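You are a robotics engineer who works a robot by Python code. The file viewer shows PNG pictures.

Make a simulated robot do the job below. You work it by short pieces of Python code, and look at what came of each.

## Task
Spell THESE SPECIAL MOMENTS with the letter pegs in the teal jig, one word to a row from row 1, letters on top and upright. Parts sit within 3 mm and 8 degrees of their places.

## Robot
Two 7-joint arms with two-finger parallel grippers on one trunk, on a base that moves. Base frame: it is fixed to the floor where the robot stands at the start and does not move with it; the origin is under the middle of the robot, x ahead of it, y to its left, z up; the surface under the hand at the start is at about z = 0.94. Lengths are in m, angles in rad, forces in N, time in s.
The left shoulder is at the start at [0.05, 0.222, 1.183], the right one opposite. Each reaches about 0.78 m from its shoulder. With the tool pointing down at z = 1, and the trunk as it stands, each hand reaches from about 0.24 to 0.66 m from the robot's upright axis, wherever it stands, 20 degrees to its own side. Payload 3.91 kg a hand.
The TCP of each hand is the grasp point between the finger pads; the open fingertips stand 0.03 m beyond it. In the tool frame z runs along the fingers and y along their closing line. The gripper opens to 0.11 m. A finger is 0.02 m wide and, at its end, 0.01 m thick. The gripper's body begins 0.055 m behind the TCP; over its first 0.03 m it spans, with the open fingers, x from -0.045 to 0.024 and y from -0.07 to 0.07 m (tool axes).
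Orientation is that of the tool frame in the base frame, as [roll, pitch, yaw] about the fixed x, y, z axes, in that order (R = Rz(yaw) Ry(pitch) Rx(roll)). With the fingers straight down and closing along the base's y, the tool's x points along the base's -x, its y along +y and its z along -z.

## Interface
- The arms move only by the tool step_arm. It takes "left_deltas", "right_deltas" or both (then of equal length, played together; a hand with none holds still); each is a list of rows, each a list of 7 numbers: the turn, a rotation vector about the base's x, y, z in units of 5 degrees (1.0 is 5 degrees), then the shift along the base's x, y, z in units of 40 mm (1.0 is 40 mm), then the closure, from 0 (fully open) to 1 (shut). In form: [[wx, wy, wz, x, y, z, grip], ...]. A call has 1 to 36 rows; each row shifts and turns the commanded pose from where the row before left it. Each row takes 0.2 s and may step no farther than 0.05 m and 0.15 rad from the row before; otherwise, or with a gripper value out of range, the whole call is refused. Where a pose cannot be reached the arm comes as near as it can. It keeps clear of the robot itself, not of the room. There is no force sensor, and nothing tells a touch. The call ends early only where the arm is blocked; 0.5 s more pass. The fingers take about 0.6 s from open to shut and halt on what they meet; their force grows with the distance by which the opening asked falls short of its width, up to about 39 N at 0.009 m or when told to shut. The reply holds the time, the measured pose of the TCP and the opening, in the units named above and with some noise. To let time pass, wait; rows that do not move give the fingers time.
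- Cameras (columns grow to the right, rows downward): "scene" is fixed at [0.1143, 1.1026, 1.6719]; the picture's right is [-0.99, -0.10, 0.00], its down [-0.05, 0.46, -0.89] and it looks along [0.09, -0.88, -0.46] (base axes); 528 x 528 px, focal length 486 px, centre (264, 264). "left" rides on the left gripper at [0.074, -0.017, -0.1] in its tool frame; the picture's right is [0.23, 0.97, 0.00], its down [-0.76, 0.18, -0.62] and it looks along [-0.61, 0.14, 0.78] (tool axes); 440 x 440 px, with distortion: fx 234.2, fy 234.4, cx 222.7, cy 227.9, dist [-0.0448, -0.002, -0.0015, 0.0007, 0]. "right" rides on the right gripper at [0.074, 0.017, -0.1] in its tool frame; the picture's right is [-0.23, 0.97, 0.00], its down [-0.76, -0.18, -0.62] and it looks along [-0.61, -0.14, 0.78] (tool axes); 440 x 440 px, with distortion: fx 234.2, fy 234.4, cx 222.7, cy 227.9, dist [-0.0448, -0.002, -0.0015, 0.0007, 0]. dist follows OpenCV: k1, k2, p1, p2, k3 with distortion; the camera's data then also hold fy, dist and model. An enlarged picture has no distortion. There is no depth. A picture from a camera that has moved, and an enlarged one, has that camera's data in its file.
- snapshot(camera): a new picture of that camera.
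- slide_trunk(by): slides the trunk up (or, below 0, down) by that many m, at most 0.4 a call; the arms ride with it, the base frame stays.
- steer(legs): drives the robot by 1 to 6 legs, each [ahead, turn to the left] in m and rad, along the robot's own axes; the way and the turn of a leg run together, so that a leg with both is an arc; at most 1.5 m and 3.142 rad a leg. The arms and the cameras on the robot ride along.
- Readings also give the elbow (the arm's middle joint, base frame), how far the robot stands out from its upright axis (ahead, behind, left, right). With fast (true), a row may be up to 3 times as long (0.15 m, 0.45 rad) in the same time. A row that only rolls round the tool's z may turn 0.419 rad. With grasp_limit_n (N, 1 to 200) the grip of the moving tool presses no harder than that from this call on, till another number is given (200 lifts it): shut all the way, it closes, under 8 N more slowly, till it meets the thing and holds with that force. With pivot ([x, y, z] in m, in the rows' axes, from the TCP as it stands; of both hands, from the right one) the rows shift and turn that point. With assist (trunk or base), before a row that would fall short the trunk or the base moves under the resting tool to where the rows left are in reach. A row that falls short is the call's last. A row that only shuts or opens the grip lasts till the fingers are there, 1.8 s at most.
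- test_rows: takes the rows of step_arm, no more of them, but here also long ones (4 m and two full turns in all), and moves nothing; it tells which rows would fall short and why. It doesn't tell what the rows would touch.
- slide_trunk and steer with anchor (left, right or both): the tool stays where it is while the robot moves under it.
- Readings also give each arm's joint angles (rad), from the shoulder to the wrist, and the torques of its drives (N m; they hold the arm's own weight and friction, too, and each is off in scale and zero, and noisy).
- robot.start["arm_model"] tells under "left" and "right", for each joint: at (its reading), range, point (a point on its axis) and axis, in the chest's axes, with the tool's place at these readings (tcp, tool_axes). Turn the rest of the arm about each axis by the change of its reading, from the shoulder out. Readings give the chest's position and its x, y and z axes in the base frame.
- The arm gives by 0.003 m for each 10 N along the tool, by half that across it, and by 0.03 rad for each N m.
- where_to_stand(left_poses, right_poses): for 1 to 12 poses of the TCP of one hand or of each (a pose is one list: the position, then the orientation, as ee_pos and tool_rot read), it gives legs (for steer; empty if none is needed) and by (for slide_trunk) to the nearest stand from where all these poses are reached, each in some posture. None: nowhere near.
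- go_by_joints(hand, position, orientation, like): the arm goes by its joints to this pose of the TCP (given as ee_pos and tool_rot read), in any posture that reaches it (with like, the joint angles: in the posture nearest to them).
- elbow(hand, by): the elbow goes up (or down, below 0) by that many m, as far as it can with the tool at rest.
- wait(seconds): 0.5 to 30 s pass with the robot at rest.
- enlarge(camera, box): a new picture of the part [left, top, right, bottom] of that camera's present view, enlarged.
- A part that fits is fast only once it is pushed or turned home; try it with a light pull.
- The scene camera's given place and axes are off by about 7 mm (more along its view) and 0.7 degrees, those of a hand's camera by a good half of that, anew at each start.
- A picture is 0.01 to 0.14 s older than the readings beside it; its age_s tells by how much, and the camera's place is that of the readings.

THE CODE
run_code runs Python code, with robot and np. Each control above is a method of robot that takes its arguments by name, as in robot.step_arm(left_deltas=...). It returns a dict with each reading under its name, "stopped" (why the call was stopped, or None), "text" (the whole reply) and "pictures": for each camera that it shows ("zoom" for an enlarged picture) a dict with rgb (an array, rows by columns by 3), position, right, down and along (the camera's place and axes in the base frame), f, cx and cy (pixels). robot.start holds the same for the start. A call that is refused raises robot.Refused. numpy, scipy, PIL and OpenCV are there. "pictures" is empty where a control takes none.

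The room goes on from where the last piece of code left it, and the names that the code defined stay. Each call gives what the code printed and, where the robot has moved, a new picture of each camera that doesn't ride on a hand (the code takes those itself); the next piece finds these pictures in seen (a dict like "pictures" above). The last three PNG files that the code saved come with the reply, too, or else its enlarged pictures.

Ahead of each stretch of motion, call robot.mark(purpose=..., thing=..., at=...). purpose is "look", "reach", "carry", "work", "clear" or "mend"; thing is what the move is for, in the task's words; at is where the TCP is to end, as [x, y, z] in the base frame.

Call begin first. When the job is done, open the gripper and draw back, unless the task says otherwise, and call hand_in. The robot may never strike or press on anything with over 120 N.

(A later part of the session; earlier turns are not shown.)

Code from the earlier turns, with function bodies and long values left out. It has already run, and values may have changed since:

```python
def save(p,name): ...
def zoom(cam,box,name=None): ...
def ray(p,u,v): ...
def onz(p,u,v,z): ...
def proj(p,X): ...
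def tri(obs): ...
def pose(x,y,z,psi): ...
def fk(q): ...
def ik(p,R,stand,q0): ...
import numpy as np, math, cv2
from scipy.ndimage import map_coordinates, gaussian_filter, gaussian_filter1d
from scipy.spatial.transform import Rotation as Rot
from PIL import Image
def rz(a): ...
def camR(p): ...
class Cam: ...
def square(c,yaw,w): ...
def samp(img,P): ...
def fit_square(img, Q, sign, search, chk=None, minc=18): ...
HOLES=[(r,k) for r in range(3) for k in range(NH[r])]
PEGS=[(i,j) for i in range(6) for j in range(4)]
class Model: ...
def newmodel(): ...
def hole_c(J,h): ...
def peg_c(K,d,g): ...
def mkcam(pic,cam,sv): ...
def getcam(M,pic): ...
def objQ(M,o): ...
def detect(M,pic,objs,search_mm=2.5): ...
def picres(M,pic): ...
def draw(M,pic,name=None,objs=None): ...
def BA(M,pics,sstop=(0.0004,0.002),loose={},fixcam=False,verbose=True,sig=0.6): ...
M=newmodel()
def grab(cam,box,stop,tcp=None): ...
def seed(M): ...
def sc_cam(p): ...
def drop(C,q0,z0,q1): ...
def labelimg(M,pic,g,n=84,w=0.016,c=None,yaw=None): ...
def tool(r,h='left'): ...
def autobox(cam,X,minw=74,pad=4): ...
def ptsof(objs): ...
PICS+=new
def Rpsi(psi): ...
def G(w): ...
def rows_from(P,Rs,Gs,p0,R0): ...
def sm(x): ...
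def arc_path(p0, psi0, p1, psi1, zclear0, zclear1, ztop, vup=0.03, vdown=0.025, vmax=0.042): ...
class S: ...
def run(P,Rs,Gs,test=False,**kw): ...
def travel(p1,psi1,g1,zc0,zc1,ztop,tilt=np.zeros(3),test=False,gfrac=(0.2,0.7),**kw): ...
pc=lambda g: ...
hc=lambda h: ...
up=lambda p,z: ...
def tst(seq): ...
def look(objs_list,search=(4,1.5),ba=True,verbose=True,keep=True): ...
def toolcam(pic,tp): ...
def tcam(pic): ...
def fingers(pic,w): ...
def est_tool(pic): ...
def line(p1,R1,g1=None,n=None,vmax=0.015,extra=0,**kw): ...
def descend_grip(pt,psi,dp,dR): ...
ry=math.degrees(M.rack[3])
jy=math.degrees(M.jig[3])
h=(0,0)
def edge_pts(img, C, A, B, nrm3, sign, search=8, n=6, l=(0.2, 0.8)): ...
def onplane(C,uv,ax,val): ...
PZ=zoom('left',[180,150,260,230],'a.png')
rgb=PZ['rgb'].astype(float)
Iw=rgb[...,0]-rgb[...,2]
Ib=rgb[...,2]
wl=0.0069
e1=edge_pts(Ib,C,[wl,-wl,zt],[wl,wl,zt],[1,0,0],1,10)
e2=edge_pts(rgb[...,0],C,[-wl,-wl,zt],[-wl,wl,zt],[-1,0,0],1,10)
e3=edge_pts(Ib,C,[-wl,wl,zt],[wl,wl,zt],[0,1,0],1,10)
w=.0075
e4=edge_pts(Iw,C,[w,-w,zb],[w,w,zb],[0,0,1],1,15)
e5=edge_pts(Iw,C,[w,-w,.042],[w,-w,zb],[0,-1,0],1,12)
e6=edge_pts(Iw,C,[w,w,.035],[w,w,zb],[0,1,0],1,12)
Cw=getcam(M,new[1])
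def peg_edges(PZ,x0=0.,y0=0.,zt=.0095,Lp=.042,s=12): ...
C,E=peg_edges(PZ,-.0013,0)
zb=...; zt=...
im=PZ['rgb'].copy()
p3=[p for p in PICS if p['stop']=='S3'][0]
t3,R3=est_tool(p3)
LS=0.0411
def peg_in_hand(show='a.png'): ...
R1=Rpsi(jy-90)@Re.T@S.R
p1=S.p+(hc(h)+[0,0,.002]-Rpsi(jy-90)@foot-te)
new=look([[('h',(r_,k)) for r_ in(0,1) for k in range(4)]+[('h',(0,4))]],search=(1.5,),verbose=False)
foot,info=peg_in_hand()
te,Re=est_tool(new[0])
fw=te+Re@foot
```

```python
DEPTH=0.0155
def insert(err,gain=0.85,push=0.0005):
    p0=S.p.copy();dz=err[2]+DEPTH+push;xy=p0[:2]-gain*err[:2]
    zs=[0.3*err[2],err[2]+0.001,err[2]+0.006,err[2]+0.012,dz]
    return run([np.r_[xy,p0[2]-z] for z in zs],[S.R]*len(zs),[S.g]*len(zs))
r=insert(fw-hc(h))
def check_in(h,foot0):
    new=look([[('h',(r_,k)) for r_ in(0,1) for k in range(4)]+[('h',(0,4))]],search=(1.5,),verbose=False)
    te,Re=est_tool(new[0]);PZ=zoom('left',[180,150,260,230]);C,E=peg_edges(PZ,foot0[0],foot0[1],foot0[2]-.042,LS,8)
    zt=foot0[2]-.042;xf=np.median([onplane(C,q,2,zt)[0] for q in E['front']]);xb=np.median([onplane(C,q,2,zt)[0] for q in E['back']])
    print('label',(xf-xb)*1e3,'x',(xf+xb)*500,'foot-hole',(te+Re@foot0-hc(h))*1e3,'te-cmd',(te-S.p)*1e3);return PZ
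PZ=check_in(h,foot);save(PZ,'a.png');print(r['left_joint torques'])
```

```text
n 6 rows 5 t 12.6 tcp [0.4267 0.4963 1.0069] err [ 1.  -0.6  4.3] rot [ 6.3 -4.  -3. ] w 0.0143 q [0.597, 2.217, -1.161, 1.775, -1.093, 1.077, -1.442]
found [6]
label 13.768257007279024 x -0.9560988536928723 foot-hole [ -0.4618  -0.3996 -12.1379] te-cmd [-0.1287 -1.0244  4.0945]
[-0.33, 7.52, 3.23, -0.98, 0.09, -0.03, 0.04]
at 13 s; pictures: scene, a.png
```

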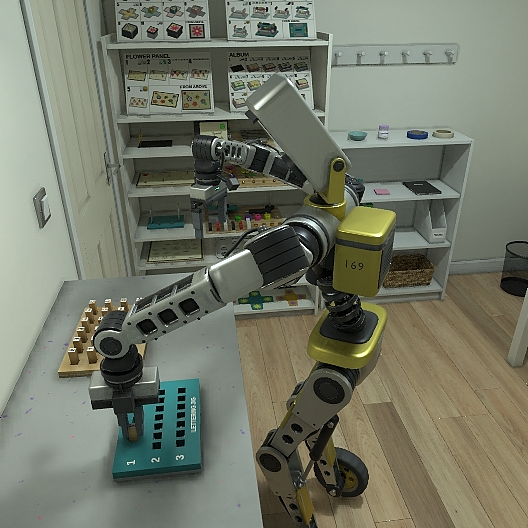

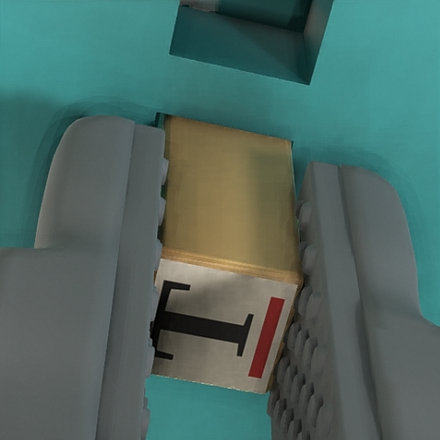

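```python
# hole depth from floor/wall border in the hand pictures
for pic in [p for p in PICS if p['stop'] in('S4','S5','L1')]:
    Cw=getcam(M,pic);rgb=pic['rgb'].astype(float);out=[]
    for hh in HOLES:
        if not any(x[0]==('h',hh) for x in pic['obs']): continue
        Rj=rz(M.jig[3]);c0=hc(hh);v=Rj.T@(c0-Cw.t)
        for ax in(0,1):
            sl=abs(v[ax]/v[2])
            if not .2<sl<.75 or abs(v[1-ax]/v[2])>.3: continue
            n=np.zeros(3);n[ax]=np.sign(v[ax]);t=np.zeros(3);t[1-ax]=1;t0=0.003*np.sign(v[1-ax])*t*0
            A=c0+Rj@(n*.008-t*.004)-[0,0,.014];B=c0+Rj@(n*.008+t*.004)-[0,0,.014]
            e=edge_pts(rgb[...,0],Cw,A,B,[0,0,-1],-1,6,n=2)
            for q in e:
                d=Cw.ray(*q[:2]);nn=Rj@n;s=((c0+nn*.008-Cw.t)@nn)/(d@nn)
                if q[2]>8: out.append(round((c0[2]-(Cw.t+d*s)[2])*1e3,1))
    print(pic['stop'],out)
pa=zoom('scene',[105,405,160,460],'a.png');pb=zoom('scene',[175,445,215,485],'b.png')
pic=[p for p in PICS if p['stop']=='S2'][0];Cw=getcam(M,pic);im=cv2.resize(pic['rgb'],None,fx=2,fy=2,interpolation=cv2.INTER_CUBIC)
for z,col in((.9585,(255,0,0)),(.9625,(0,255,0))):
    for gq in[(3,1),(3,2),(3,3),(4,1),(4,2),(4,3),(5,2)]:
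        cv2.polylines(im,[np.round((Cw.proj(square(up(peg_c(M.rack,[0,0],gq),z),M.rack[3],.017))*2-.5)*16).astype(np.int32)],True,col,1,cv2.LINE_AA,4)
Image.fromarray(im).save('c.png')
```

```text
L1 [np.float64(14.7), np.float64(14.8), np.float64(14.8), np.float64(14.8), np.float64(14.8), np.float64(14.8), np.float64(14.8), np.float64(14.8), np.float64(19.0), np.float64(19.0), np.float64(18.5), np.float64(18.6)]
L1 []
L1 []
S4 [np.float64(14.8), np.float64(14.7), np.float64(14.7), np.float64(14.7)]
S4 [np.float64(14.8), np.float64(15.0), np.float64(14.8), np.float64(14.7), np.float64(14.7), np.float64(14.7), np.float64(14.8), np.float64(14.7), np.float64(14.8), np.float64(14.9), np.float64(14.9), np.float64(14.9), np.float64(14.9), np.float64(14.9), np.float64(15.1)]
S5 [np.float64(14.7), np.float64(14.8)]
at 13 s; pictures: a.png, b.png, c.png
```

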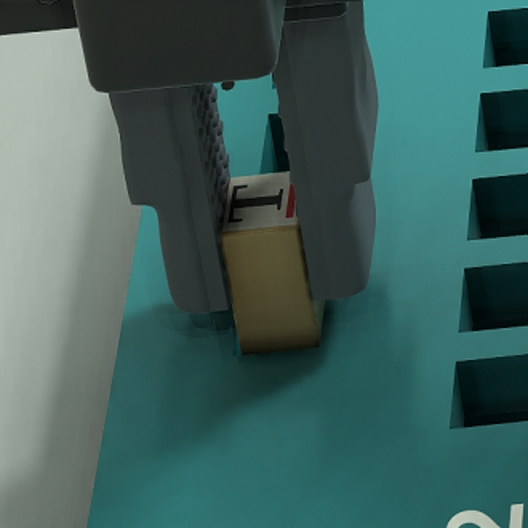

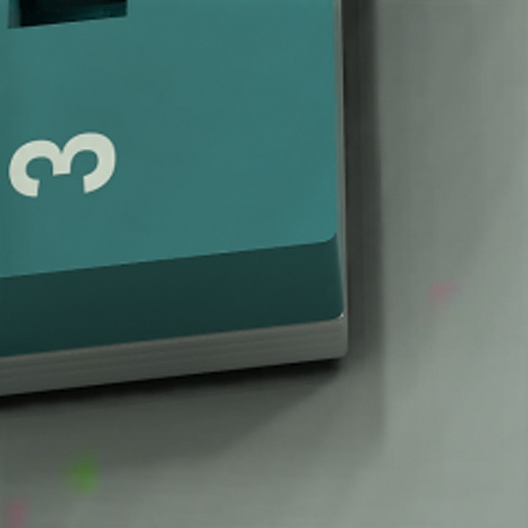

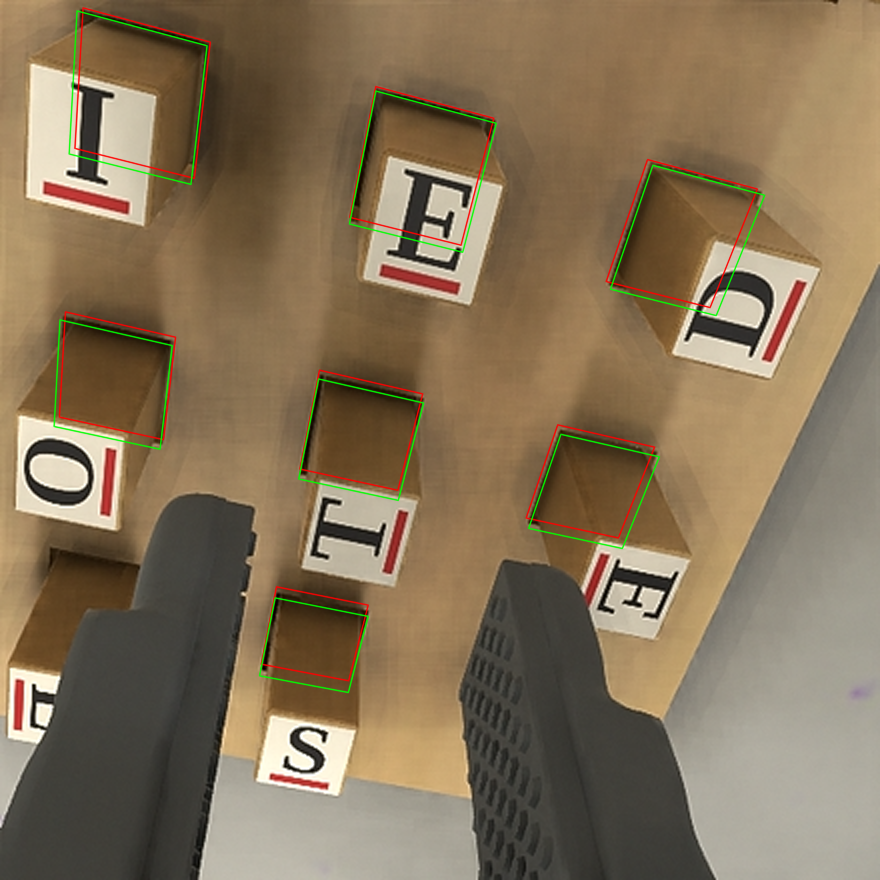

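```python
sc=robot.snapshot(camera='scene')['pictures']['scene'];Cs=sc_cam(sc)
pw=zoom('scene',[0,170,130,420],'a.png');pr_=zoom('scene',[170,130,260,250],'b.png');pf=zoom('scene',[0,260,160,420],'c.png')
W=[Cs.onz(*q,0.944) for q in[(65,281),(0,415)]];print(W,[Cs.onz(*q,0.944) for q in[(229,272),(262,527)]])
t=(W[1]-W[0]);t/=np.linalg.norm(t);nw=np.array([t[1],-t[0],0]);print(nw,nw@W[0],[round(nw@(W[0]-pc(g)),3) for g in[(0,0),(3,0),(2,1),(3,1)]])
for q in[(33,197),(45,187),(51,215),(40,226)]:
    d=Cs.ray(*q);print(Cs.t+d*(nw@(W[0]-Cs.t))/(nw@d))
Cb=sc_cam(pr_);tr,Rr=tool(S.last,'right');print(Cb.proj([tr,tr+Rr@[.074,.017,-.1],tr+Rr@[.1,.017,-.1],tr+Rr@[0,0,-.1]]))
```

```text
[array([ 0.8494, -0.0808,  0.944 ]), array([0.7256, 0.4482, 0.944 ])] [array([ 0.3712, -0.185 ,  0.944 ]), array([0.1751, 0.6282, 0.944 ])]
[0.9737 0.2278 0.    ] 0.8086498151106174 [np.float64(0.127), np.float64(0.124), np.float64(0.165), np.float64(0.164)]
[0.8283 0.0092 1.2423]
[ 0.8518 -0.0913  1.2336]
[ 0.8512 -0.0887  1.1526]
[0.8284 0.0091 1.1623]
[[245.6804 398.6833]
 [334.3182 266.1906]
 [375.3114 272.6634]
 [236.4019 239.6579]]
at 13 s; pictures: a.png, b.png, c.png
```

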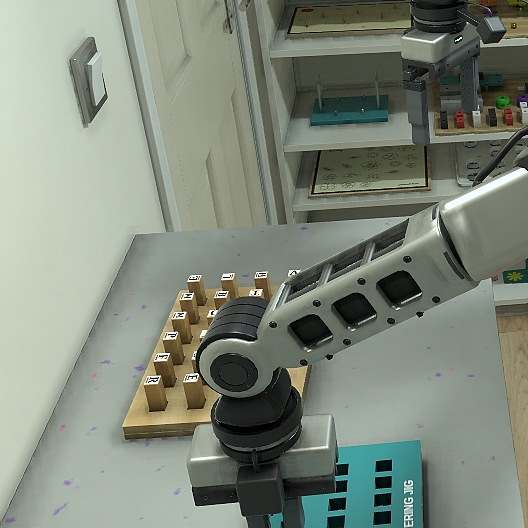

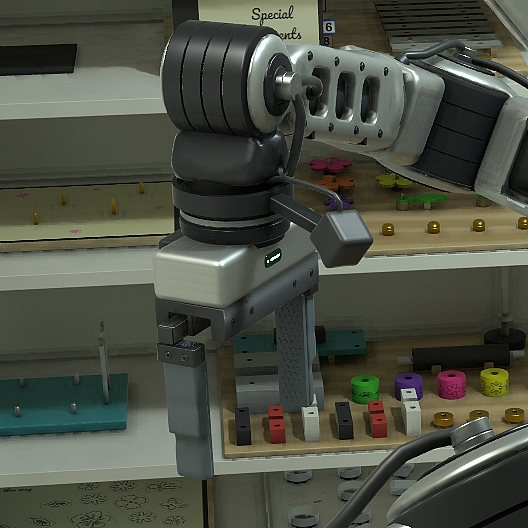

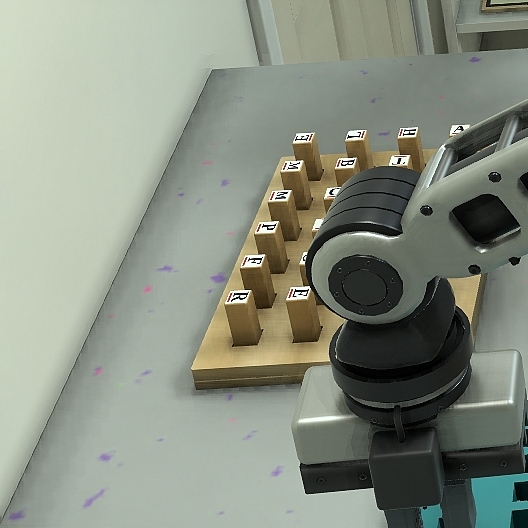

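```python
LP=0.045;DEPTH=0.015
src=open('lib2.py').read()
src=src.replace("    return square(peg_c(M.rack","    if o[0]=='j':\n        d=M.put[o[1]];return square(hole_c(M.jig,o[1])+rz(M.jig[3])@np.array([d[0],d[1],0.030+d[3]]),M.jig[3]+d[2],M.rack[6])\n    return square(peg_c(M.rack")
src=src.replace("+[('cam',c,7) for c in M.cam]","+[('put',h,4) for h in M.put]+[('cam',c,7) for c in M.cam]")
src=src.replace("        if a=='cam': sg","        if a=='put': sg[idx[a,b]]=[.0007,.0007,.03,.001]\n        if a=='cam': sg")
src=src.replace("            else: Sp[k+i,7:14]=1;","            elif x[0][0]=='j': Sp[k+i,0:14]=1;Sp[k+i,idx['put',x[0][1]]]=1\n            else: Sp[k+i,7:14]=1;")
src=src.replace("np.median(samp(Ip,A))>150","np.median(samp(Ip,A))>100")
open('lib2.py','w').write(src);exec(src);M.put={}
GONE={(4,2)};OPEN=G(.028)
def release(h,letter,relief=0.0):
    robot.mark(purpose='clear',thing='letter peg '+letter,at=(S.p+[0,0,relief]).tolist())
    p=S.p+[0,0,relief]
    r=run([p]*2 if relief else [p],[S.R]*2 if relief else [S.R],[S.g,OPEN] if relief else [OPEN]);M.put[h]=np.zeros(4)
    return r
def pick(g,psi,letter,dp=np.array([0.0005,0.0003,0.0004]),tilt=np.zeros(3)):
    pt=up(pc(g),M.rack[2]+0.010)-dp;psi=psi+math.degrees(M.rack[3])
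    X=arc_path(S.p,S.psi,pt,psi,1.037,1.037,1.058);N=len(X);u=np.arange(1,N+1)/N
    t0=Rot.from_matrix(S.R@Rpsi(S.psi).T).as_rotvec();w=sm((u-0.15)/0.7)
    Rs=[Rot.from_rotvec(t0*(1-k)+tilt*k).as_matrix()@Rpsi(x[3]) for x,k in zip(X,w)]
    P=list(X[:,:3]);P+=[P[-1]]*2;Rs+=[Rs[-1]]*2;Gs=[OPEN]*(N+1)+[1.0]
    tx=run(P,Rs,Gs,True)['text']
    if 'every row is in reach' not in tx: raise RuntimeError(tx)
    robot.mark(purpose='reach',thing='letter peg '+letter,at=pt.tolist());S.psi=psi
    r=run(P,Rs,Gs,grasp_limit_n=20);GONE.add(g)
    near=[('p',q) for q in PEGS if q not in GONE and np.linalg.norm(pc(q)-pc(g)-S.R[:,0]*0.03)<0.075]
    new=look([near],search=(2.5,1.2),verbose=False) if near else None
    if new and new[0]['obs']:
        te,Re=est_tool(new[0]);print('te-cmd',np.round((te-S.p)*1e3,2),'rot',np.round(Rot.from_matrix(Re@Rpsi(psi).T).as_rotvec()*1e3,1),'peg in tool',np.round(Re.T@(pc(g)-te)*1e3,2),'stop',np.round(M.stop[new[0]['stop']]*1e3,2))
        S.pickim=np.hstack([zoom('left',[165,140,285,260])['rgb'],draw(M,new[0])])
    else: S.pickim=zoom('left',[165,140,285,260])['rgb']
    Image.fromarray(S.pickim).save('pick.png');return r
release(h,'T',0.003);zoom('left',[165,140,285,260],'a.png')
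r=pick((0,2),-90,'H')
```

```text
n 7 rows 2 t 13.3 tcp [0.4265 0.4951 1.0043] err [ 0.8 -1.8 -1.3] rot [ 6.1 -3.  -3. ] w 0.0278 q [0.597, 2.217, -1.161, 1.778, -1.093, 1.075, -1.44]
n 8 rows 18 t 17.8 tcp [0.5982 0.0832 1.0031] err [ 0.3  0.2 -2.1] rot [ 1.7 -3.3 -0.2] w 0.014 q [-0.956, 2.477, 0.672, 1.602, -1.065, 1.124, -0.438]
found [2]
te-cmd [0.08 0.41 0.01] rot [ 3.8 -1.8  2.8] peg in tool [ 0.02 -0.59  9.57] stop [-0.22 -0.19  0.28  0.26  0.01  0.2 ]
at 18 s; pictures: scene, a.png, pick.png
```

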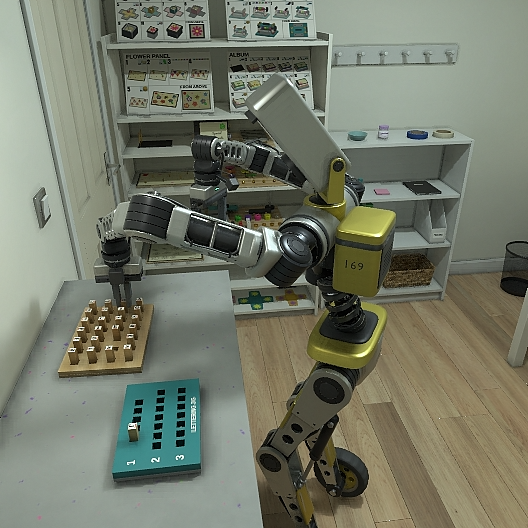

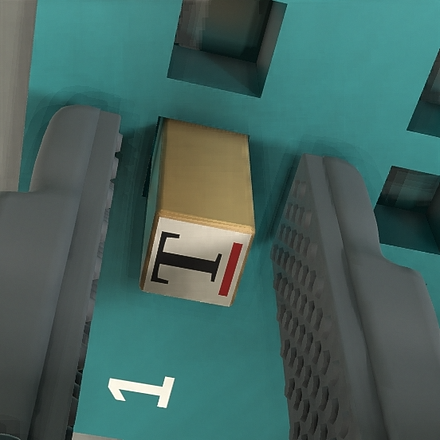

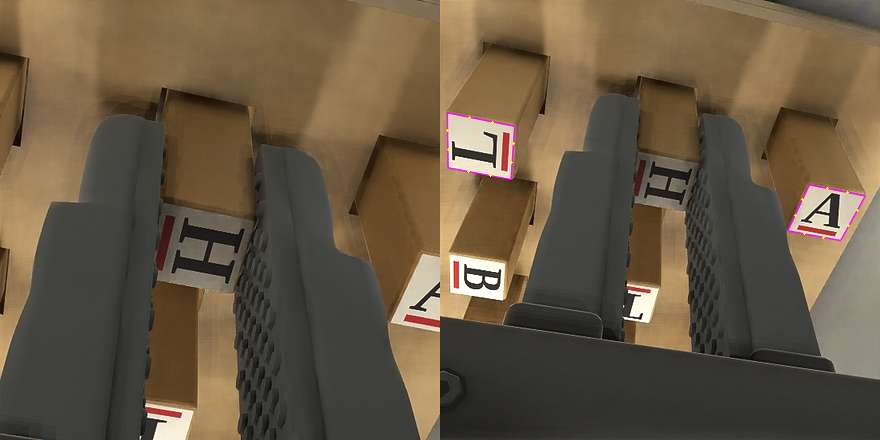

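```python
S.dpj={-90:np.array([0.0,-0.0008,0.0004]),90:np.array([0.0,-0.0008,0.0004])}
def jig_objs(h): return [('h',q) for q in HOLES if q not in M.put and q!=h]+[('j',q) for q in M.put]
def look_jig(h,search=(2.5,1.2)):
    ob=jig_objs(h);c=hc(h)+S.R[:,0]*0.025
    near=[o for o in ob if np.linalg.norm((objQ(M,o).mean(0)-c)[:2])<0.062];far=[o for o in ob if np.linalg.norm((objQ(M,o).mean(0)-c)[:2])<0.105]
    return look([near,far],search=search,verbose=False)
def measure(h):
    new=look_jig(h);te,Re=est_tool(new[0]);foot,info=peg_in_hand();foot=foot+[0,0,0.003];S.info=info
    S.te,S.Re,S.foot=te,Re,foot;psi=math.degrees(M.jig[3])+S.side
    print('te-cmd',np.round((te-S.p)*1e3,2),'rot',np.round(Rot.from_matrix(Re@Rpsi(psi).T).as_rotvec()*1e3,1),'stop',np.round(M.stop[new[0]['stop']]*1e3,2),'foot err',np.round((te+Re@foot-hc(h))*1e3,2))
    Image.fromarray(np.hstack([S.pim,draw(M,new[0]),draw(M,new[1])])).save('hover.png')
def carry(h,side,letter,off=np.array([0,-0.0003,0]),tilt=np.zeros(3),gap=0.003):
    psi=math.degrees(M.jig[3])+side;S.side=side
    p1=hc(h)+[0,0,0.0545+gap]-Rpsi(psi)@off-S.dpj[side]
    tx=travel(p1,psi,1.0,1.06,1.058,1.078,tilt=tilt,test=True)['text']
    if 'every row is in reach' not in tx: raise RuntimeError(tx)
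    robot.mark(purpose='carry',thing='letter peg '+letter,at=(hc(h)+[0,0,0.0395]).tolist())
    travel(p1,psi,1.0,1.06,1.058,1.078,tilt=tilt);measure(h)
h=(0,1);carry(h,90,'H')
zoom('scene',[112,400,156,444],'a.png');print(M.jig,M.cam['left'],M.put)
```

```text
n 9 rows 27 t 23.7 tcp [0.4323 0.4775 1.0228] err [ 0.5  1.3 -1.8] rot [ 0.1 -4.7  2.5] w 0.014 q [0.459, 2.288, -1.059, 1.826, -0.984, 1.033, 1.703]
found [4, 11]
peg: zt 9.90 xtop -0.14 xfoot -1.15 yl -7.94 yr 7.46 yaw -0.002 min grad {'front': 14, 'back': 50, 'foot': 3, 'right': 10, 'left': 13}
te-cmd [ 1.08 -1.48  0.15] rot [-0.6 -2.1  2.9] stop [-0.4   0.24 -0.07  0.97  0.91 -0.78] foot err [ 1.25 -1.64  2.41]
[0.3964 0.4429 0.9674 0.2404 0.023  0.042  0.016 ] [ 0.001   0.0014  0.0053 -0.0028  0.0037  0.005   0.0023] {(0, 0): array([-0.0004, -0.0007,  0.0024, -0.0006])}
at 24 s; pictures: scene, hover.png, a.png
```

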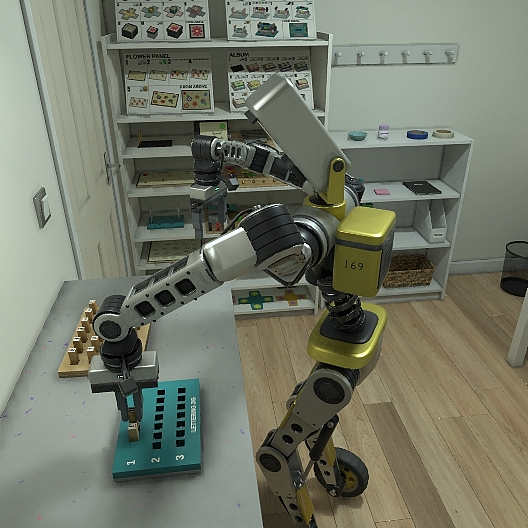

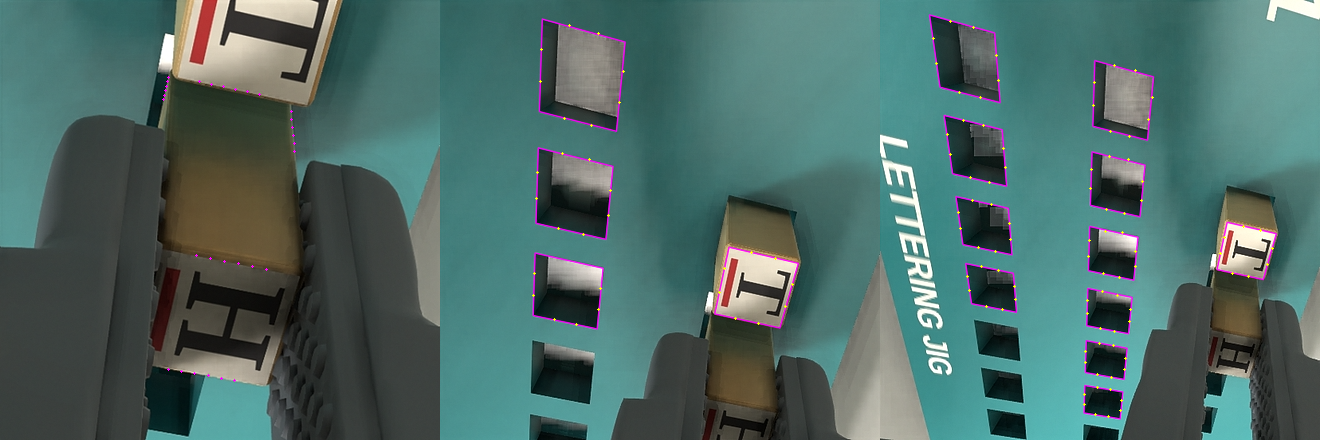

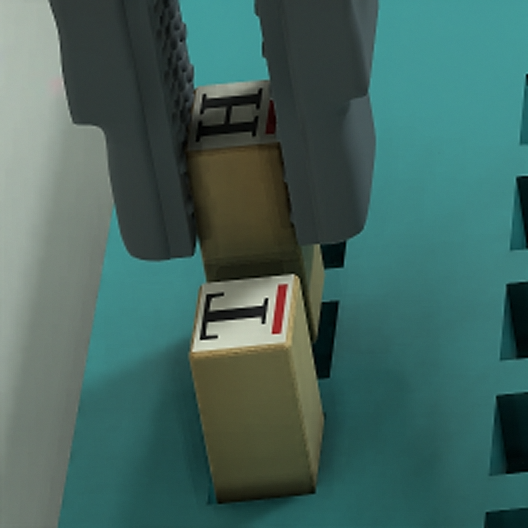

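```python
def foot_est():
    i=S.info;zt=float(np.clip(i['zl'],.0085,.0105));x=i['x0']+(i['zl']-zt)*0 
    if S.side==-90 and abs(i['xf']-i['x0'])<0.0015 and abs(i['yr']-i['yl']-.015)<.0005: return np.array([i['xf'],(i['yl']+i['yr'])/2,i['zl']+LP])
    return np.array([i['x0'],-0.0003,i['zl']+LP])
def insert(h,gain=0.9,push=0.0006):
    S.foot=foot_est();err=S.te+S.Re@S.foot-hc(h);print('err',np.round(err*1e3,2))
    assert np.abs(err[:2]).max()<0.003 and 0.0005<err[2]<0.006
    p0=S.p.copy();dz=err[2]+DEPTH+push;xy=p0[:2]-gain*err[:2]
    zs=[0.25*err[2],err[2]+0.001,err[2]+0.006,err[2]+0.012,dz]
    run([np.r_[xy,p0[2]-z] for z in zs],[S.R]*len(zs),[S.g]*len(zs))
    new=look_jig(h,search=(1.5,));te,Re=est_tool(new[0])
    PZ=zoom('left',[180,150,260,230]);zt=S.foot[2]-LP;C,E=peg_edges(PZ,S.info['x0'],-.0003,zt,LS,10)
    xf=np.median([onplane(C,q,2,zt)[0] for q in E['front']]);xb=np.median([onplane(C,q,2,zt)[0] for q in E['back']])
    d=(te+Re@S.foot-hc(h))*1e3;slip=((xf+xb)/2-S.info['x0'])*1e3
    print('label %.2f slip %.2f'%((xf-xb)*1e3,slip),'foot-hole',np.round(d,2),'te-cmd',np.round((te-S.p)*1e3,2));S.inim=PZ['rgb'];save(PZ,'in.png')
    return d[2]<-14.0 and abs(slip)<0.7
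ok=insert(h);print(ok)
```

```text
err [ 0.96 -0.68  2.41]
n 10 rows 5 t 25.0 tcp [0.4314 0.4786 1.0061] err [ 0.5  1.7 -0.5] rot [ 1.6 -2.3  0.5] w 0.014 q [0.447, 2.26, -1.089, 1.829, -1.005, 0.986, 1.71]
found [4, 11]
label 13.75 slip -0.19 foot-hole [  0.32   0.37 -15.18] te-cmd [ 1.34 -0.77  0.44]
True
at 25 s; pictures: scene, in.png
```

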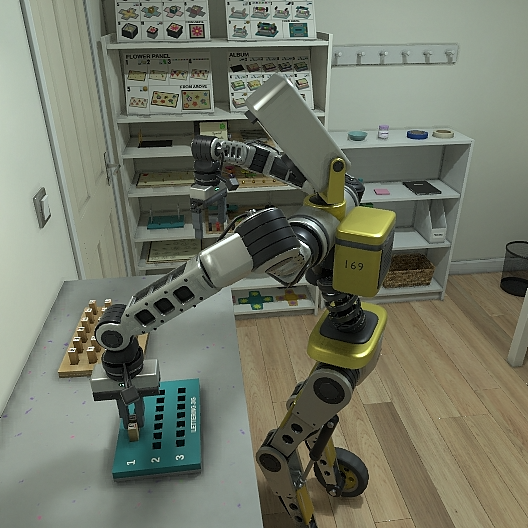

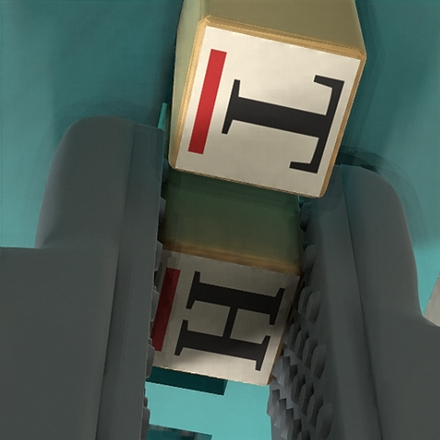

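```python
S.dpj[90]=np.array([0.001,-0.0012,0.0003])
release(h,'H')
pick((0,0),90,'E')
```

```text
n 11 rows 1 t 25.6 tcp [0.4313 0.4785 1.006 ] err [ 0.4  1.6 -0.6] rot [ 1.6 -2.3  0.5] w 0.0281 q [0.447, 2.26, -1.089, 1.829, -1.005, 0.986, 1.712]
n 12 rows 18 t 30.3 tcp [0.6766 0.098  1.0048] err [ 0.  -1.1 -0.3] rot [ 2.5 -2.1  0.7] w 0.014 q [-1.126, 2.566, 0.728, 1.164, -0.969, 1.23, 2.424]
found [3]
te-cmd [ 1.33 -1.31  0.11] rot [ 2.2 -0.5  0.6] peg in tool [ 1.84 -1.1   9.51] stop [ 0.65  0.02  0.62 -0.03  0.3  -0.29]
at 30 s; pictures: scene, pick.png
```

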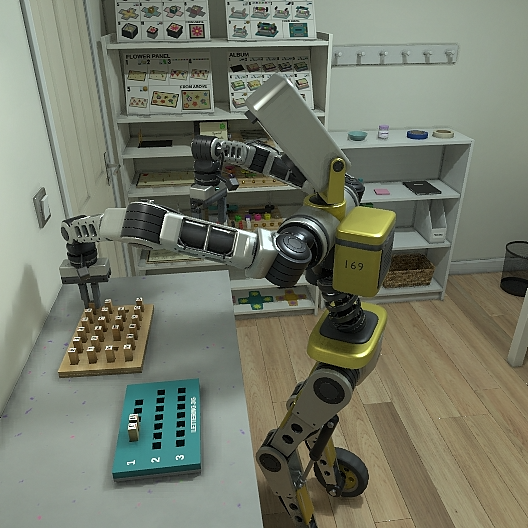

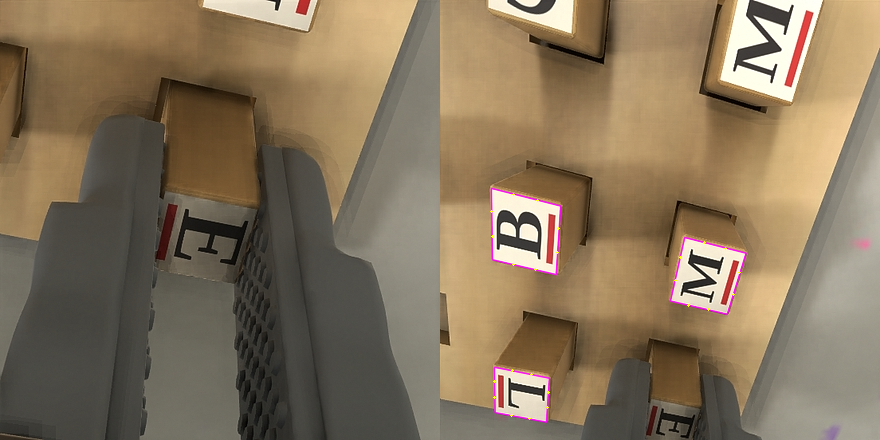

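```python
def bias(p,psi):
    # learnt offset between the measured and the commanded TCP
    A=[];b=[];W=[];seen_=set();cmd={n:(pp,RR) for n,pp,RR,_,_ in S.log}
    for pic in PICS:
        s=pic['stop']
        if not(isinstance(s,str) and s[0]=='S') or s in seen_ or not pic['obs']: continue
        seen_.add(s);pp,RR=cmd[int(s[1:])]
        if pp[0]<0.48 and pp[2]<1.015: continue
        te,_=est_tool(pic);w=1.0 if (pp[0]<0.48)==(p[0]<0.48) else 0.3
        A.append(w*np.c_[np.eye(2),RR[:2,:2]]);b.append(w*(te-pp)[:2])
    x=np.linalg.lstsq(np.vstack(A+[0.2*np.eye(4)]),np.concatenate(b+[np.zeros(4)]),rcond=None)[0]
    return np.r_[x[:2]+Rpsi(psi)[:2,:2]@x[2:],0.0003]
def held_off():
    PZ=zoom('left',[180,150,260,230]);zt=.0096;x0=0
    for s in(20,6):
        C,E=peg_edges(PZ,x0,-.0003,zt,LS,s)
        xf=np.median([onplane(C,q,2,zt)[0] for q in E['front']]);x0=xf-.00689
    print('held x %.2f'%(x0*1e3));return np.array([np.clip(x0,-.003,.003),-.0003,0])
TILT=np.array([-0.0015,0.002,-0.001])
def do_carry(h,side,letter):
    S.dpj[side]=bias(hc(h),jy+side);carry(h,side,letter,off=held_off(),tilt=TILT)
def do_pick(g,psi,letter): pick(g,psi,letter,dp=bias(pc(g),ry+psi),tilt=TILT)
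h=(0,2);do_carry(h,90,'E')
```

```text
held x 1.63
n 13 rows 16 t 34.2 tcp [0.4374 0.4518 1.0253] err [ 0.5 -0.8  0.5] rot [-2.  -0.2  2.5] w 0.014 q [-0.981, 1.089, 1.36, 1.881, -1.73, 1.951, 1.969]
found [6, 13]
peg: zt 10.09 xtop -1.00 xfoot -0.95 yl -7.77 yr 6.83 yaw -0.007 min grad {'front': 0, 'back': 2, 'foot': 0, 'right': 0, 'left': 15}
te-cmd [ 0.56 -1.06 -0.14] rot [-4.4  0.   4.6] stop [ 0.26  0.45 -0.09  1.01 -0.65  0.32] foot err [ 0.11 -2.71  1.86]
at 34 s; pictures: scene, hover.png
```

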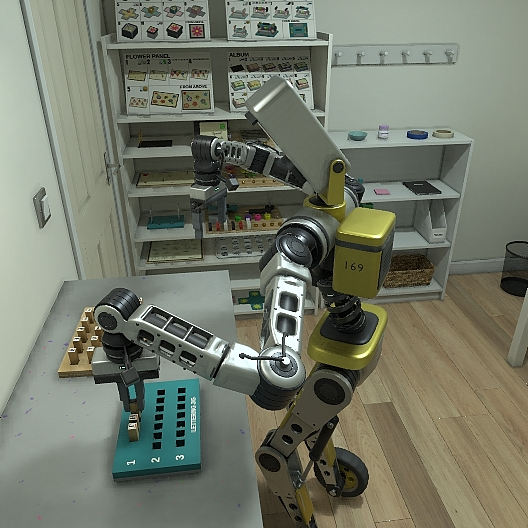

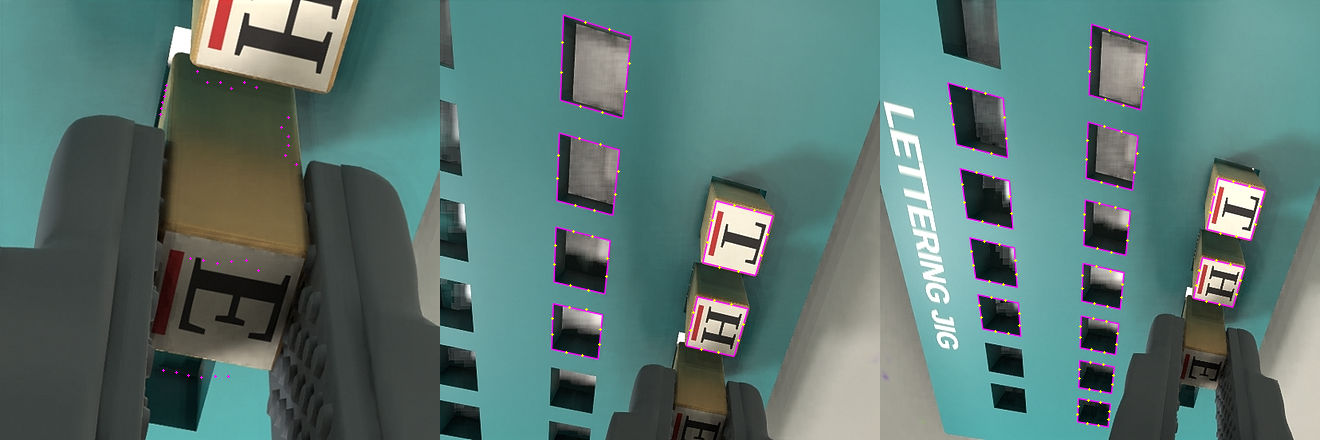

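```python
def peg_in_hand():
    PZ=zoom('left',[180,150,260,230]);x0,y0,zt=held_off()[0],-.0003,.0096
    for s in(8,5):
        C,E=peg_edges(PZ,x0,y0,zt,LS,s)
        def lab(z):
            xf=np.median([onplane(C,q,2,z)[0] for q in E['front']]);xb=np.median([onplane(C,q,2,z)[0] for q in E['back']]);return xf-xb,(xf+xb)/2,xf
        a,b=lab(.009)[0],lab(.011)[0];zl=.009+(M.rack[6]-a)/(b-a)*.002
        good=np.median(E['back'][:,2])>6 and abs(zl-S.zpick)<0.001
        zt=(zl+S.zpick)/2 if good else S.zpick;x0=lab(zt)[2]-M.rack[6]/2
    xf=np.median([onplane(C,q,2,zt+LS)[0] for q in E['foot']])-.0075
    yr=np.median([onplane(C,q,0,xf+.0075)[1] for q in E['right']])+.00025;yl=np.median([onplane(C,q,2,zt+LS)[1] for q in E['left'][2:]])
    im=PZ['rgb'].copy()
    for e in E.values():
        for q in e: cv2.circle(im,(int(q[0]),int(q[1])),1,(255,0,255),-1)
    S.pim=im;gr={k:int(np.median(v[:,2])) for k,v in E.items()}
    print('peg: zlabel %.2f zt %.2f xtop %.2f xfoot %.2f yl %.2f yr %.2f'%(zl*1e3,zt*1e3,x0*1e3,xf*1e3,yl*1e3,yr*1e3),gr)
    assert gr['front']>5
    S.info=dict(zl=zt,x0=x0,xf=xf,yl=yl,yr=yr,good=good);return foot_est()-[0,0,.003],S.info
S.zpick=0.0096
foot,S.info=peg_in_hand();print((S.te+S.Re@foot_est()-hc(h))*1e3);Image.fromarray(S.pim).save('a.png')
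print(S.last['text'])
```

```text
held x 1.69
peg: zlabel 9.11 zt 9.36 xtop 1.85 xfoot 0.93 yl -7.99 yr 7.45 {'front': 13, 'back': 33, 'foot': 6, 'right': 8, 'left': 15}
[-0.4     0.0507  2.579 ]
t: 34.2
left_ee_pos: [0.4374, 0.4518, 1.0253]
left_tool_rot: [-3.139, 0.003, 1.812]
left_width: 0.014
left_joint angles: [-0.981, 1.089, 1.36, 1.881, -1.73, 1.951, 1.969]
left_joint torques: [0.88, 6.36, 5.64, 1.58, -0.12, -0.03, 0.0]
left_elbow: [0.167, 0.476, 1.1117]
right_ee_pos: [0.3903, -0.0686, 1.1645]
right_tool_rot: [3.141, 0.002, 2.815]
right_width: 0.11
right_joint angles: [1.819, 0.058, -1.248, 1.616, -1.295, 1.885, -1.497]
right_joint torques: [11.87, 1.13, 6.47, -1.14, -0.06, -0.02, -0.07]
right_elbow: [0.3015, -0.3278, 1.2573]
left joints allow a turn about the tool's z of: [4.887, -1.047]
trunk travel left (down, up): [-0.425, 0.057]
robot x, y, heading: [0.0545, -0.0071, -0.327]
stands out: [0.4, 0.293, 0.638, 0.293]
chest position: [0.0547, -0.0087, 1.1802]
chest axes: [[0.9466, -0.3225, -0.0001], [0.3225, 0.9466, 0.0], [0.0001, 0.0, 1.0]]
at 34 s; pictures: a.png
```

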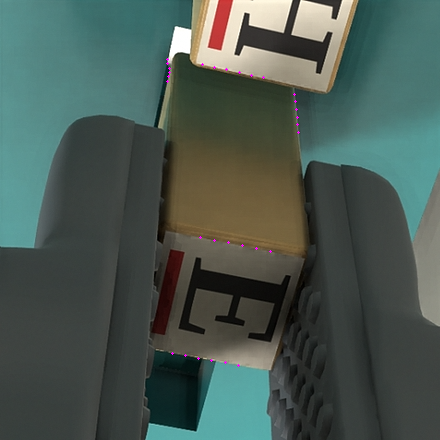

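```python
ok=insert(h);print(ok)
if ok:
    release(h,'E');do_pick((5,2),0,'S');print(S.last['left_elbow'])
```

```text
err [-0.4   0.05  2.58]
n 14 rows 5 t 35.5 tcp [0.4384 0.4523 1.007 ] err [ 1.1 -0.3  0.4] rot [-2.  -0.2  2.5] w 0.014 q [-0.986, 1.072, 1.311, 1.883, -1.751, 1.901, 1.963]
found [5, 13]
label 13.76 slip 0.02 foot-hole [  0.46  -0.06 -14.55] te-cmd [ 1.09 -1.18  1.04]
True
n 15 rows 1 t 36.1 tcp [0.4384 0.4523 1.0069] err [ 1.1 -0.3  0.3] rot [-2.  -0.2  2.5] w 0.0279 q [-0.986, 1.072, 1.311, 1.885, -1.751, 1.901, 1.963]
n 16 rows 17 t 40.6 tcp [0.5597 0.2801 1.0053] err [ 1.2  0.  -0.3] rot [3.4 1.5 2.6] w 0.0141 q [-0.86, 1.74, 0.815, 1.789, -1.473, 1.501, 0.871]
found [4]
te-cmd [ 0.39 -1.15  0.19] rot [2.2 5.  2.1] peg in tool [-0.22 -0.24  9.9 ] stop [-0.3  -0.09 -0.3   0.21  0.33 -0.08]
[0.3224, 0.4423, 1.2139]
at 41 s; pictures: scene, in.png, pick.png
```

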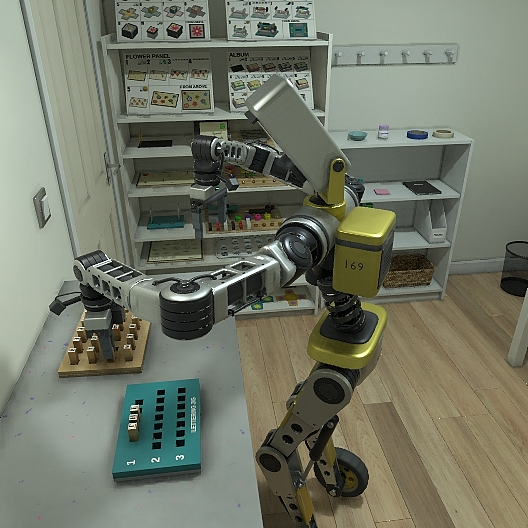

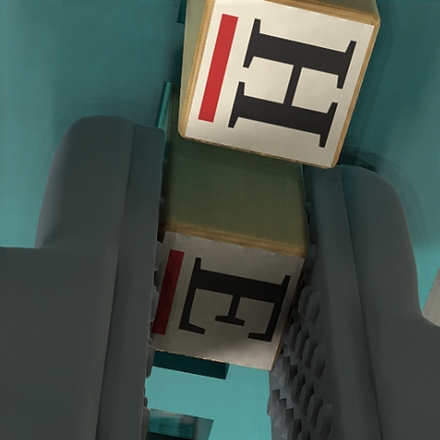

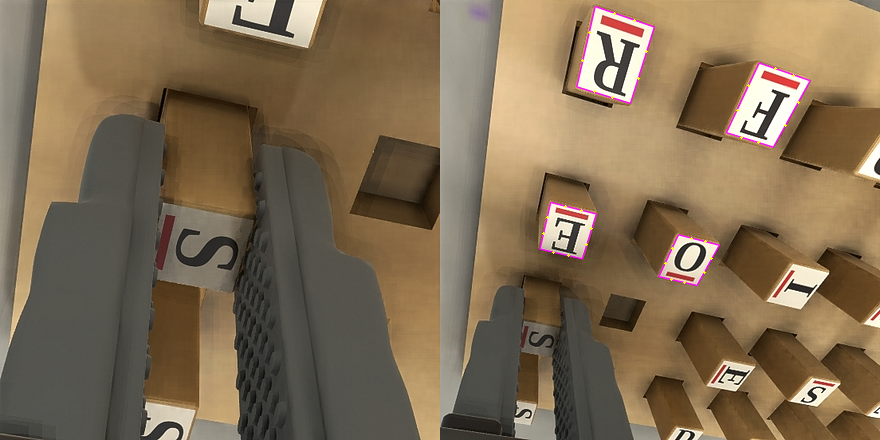

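```python
def set_zpick(g):
    pic=PICS[-1]
    if pic['obs'] and pic['stop']=='S%d'%S.n:
        te,Re=est_tool(pic);S.zpick=float((Re.T@(pc(g)-te))[2])
    else: S.zpick=0.0097
def do_pick(g,psi,letter):
    pick(g,psi,letter,dp=bias(pc(g),ry+psi),tilt=TILT);set_zpick(g)
def bar_side():
    PZ=zoom('left',[180,150,260,230]);C=tcam(PZ);rgb=PZ['rgb'].astype(float);x0=held_off()[0];sc_={}
    red=rgb[...,0]/(rgb[...,1]+rgb[...,2]+20)
    for k,(cx_,cy_,ax) in {90:(0,-.0053,0),-90:(0,.0053,0),'f':(.0053,0,1),'b':(-.0053,0,1)}.items():
        X=np.tile([x0+cx_,cy_-.0003,S.zpick],(9,1));X[:,ax]+=np.linspace(-.004,.004,9);sc_[k]=round(float(np.median(samp(red,C.proj(X)))),2)
    print('bar',sc_);return max(sc_,key=sc_.get)
def place(h,side,letter):
    assert 0.0125<S.last['left_width']<0.016 and bar_side()==side
    do_carry(h,side,letter);print('elbow',S.last['left_elbow'])
    ok=insert(h);print('SEATED' if ok else 'NOT SEATED',letter,h)
    if not ok: raise RuntimeError('not seated')
set_zpick((5,2));place((0,3),90,'S')
```

```text
held x -0.25
bar {90: 0.89, -90: 0.5, 'f': 0.53, 'b': 0.53}
held x -0.25
n 17 rows 16 t 44.2 tcp [0.4423 0.4334 1.0235] err [ 0.2  1.3 -1.5] rot [-3.5  1.5  3.4] w 0.0141 q [-1.025, 1.122, 1.358, 1.922, -1.689, 1.918, 2.049]
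found [7, 13]
held x -0.32
peg: zlabel 10.09 zt 9.99 xtop -0.52 xfoot 0.64 yl -7.89 yr 6.74 {'front': 11, 'back': 34, 'foot': 0, 'right': 8, 'left': 16}
te-cmd [ 1.51 -0.61  0.08] rot [-3.5  1.4  3.8] stop [ 0.05 -0.36 -0.39 -0.05  0.05  0.05] foot err [ 0.65 -0.    2.25]
elbow [0.1744, 0.4782, 1.1169]
err [ 0.65 -0.    2.25]
n 18 rows 5 t 45.4 tcp [0.4432 0.4326 1.0062] err [ 1.7  0.5 -1. ] rot [-3.2  0.5  0.4] w 0.0141 q [-1.03, 1.103, 1.311, 1.93, -1.712, 1.869, 2.042]
found [7, 13]
label 13.71 slip 0.01 foot-hole [  0.18  -0.42 -14.97] te-cmd [ 1.82 -0.97  0.6 ]
SEATED S (0, 3)
at 45 s; pictures: scene, hover.png, in.png
```

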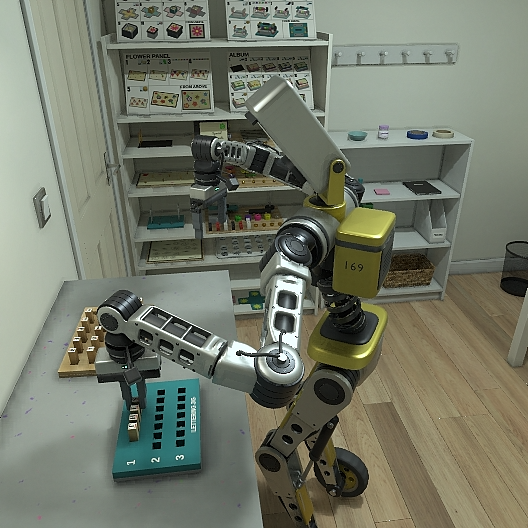

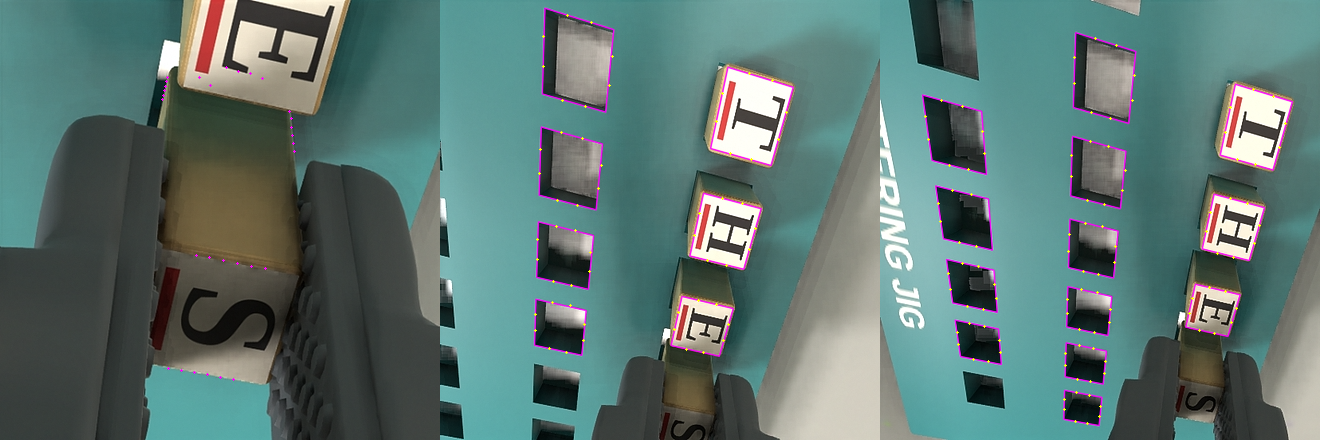

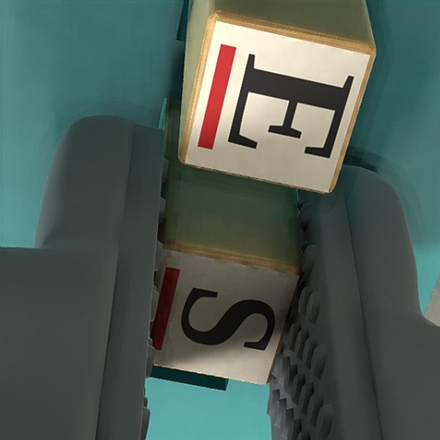

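```python
release((0,3),'S');do_pick((5,1),90,'E');place((0,4),-90,'E')
```

```text
n 19 rows 1 t 46.0 tcp [0.4431 0.4326 1.0061] err [ 1.6  0.5 -1.1] rot [-3.2  0.5  0.4] w 0.028 q [-1.03, 1.103, 1.311, 1.93, -1.712, 1.869, 2.042]
n 20 rows 12 t 49.6 tcp [0.5981 0.288  1.0041] err [ 1.7 -0.3 -1.4] rot [1.2 4.7 1.9] w 0.014 q [-0.927, 1.861, 0.801, 1.595, -1.395, 1.429, 2.337]
found [1]
te-cmd [ 1.48 -0.99  0.11] rot [-0.2  6.6  4.2] peg in tool [-0.26 -0.01  9.83] stop [ 0.34  0.78 -0.07  0.15 -0.16  0.66]
held x -0.11
bar {90: 0.48, -90: 1.16, 'f': 0.53, 'b': 0.54}
held x -0.11
n 21 rows 26 t 55.1 tcp [0.448  0.4089 1.0247] err [ 0.4  0.3 -0.2] rot [4.8 1.5 1.4] w 0.014 q [-0.946, 1.143, 1.272, 1.976, -1.696, 1.925, -1.009]
found [2, 5]
held x -0.06
peg: zlabel 9.02 zt 9.42 xtop 0.08 xfoot 0.18 yl -7.78 yr 7.08 {'front': 15, 'back': 9, 'foot': 21, 'right': 30, 'left': 13}
te-cmd [0.47 0.42 0.62] rot [1.5 1.8 2.6] stop [ 0.52  0.   -0.11  0.51 -0.44  0.11] foot err [0.12 0.62 3.34]
elbow [0.1848, 0.4743, 1.117]
err [0.12 0.62 3.34]
n 22 rows 5 t 56.4 tcp [0.4481 0.4082 1.0074] err [0.7 0.2 1.4] rot [ 4.6 -1.9  5.4] w 0.014 q [-0.956, 1.124, 1.223, 1.983, -1.724, 1.871, -1.012]
found [2, 5]
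label 13.76 slip -0.03 foot-hole [  0.3   -0.39 -14.74] te-cmd [ 0.78 -0.13  1.46]
SEATED E (0, 4)
at 56 s; pictures: scene, pick.png, hover.png, in.png
```

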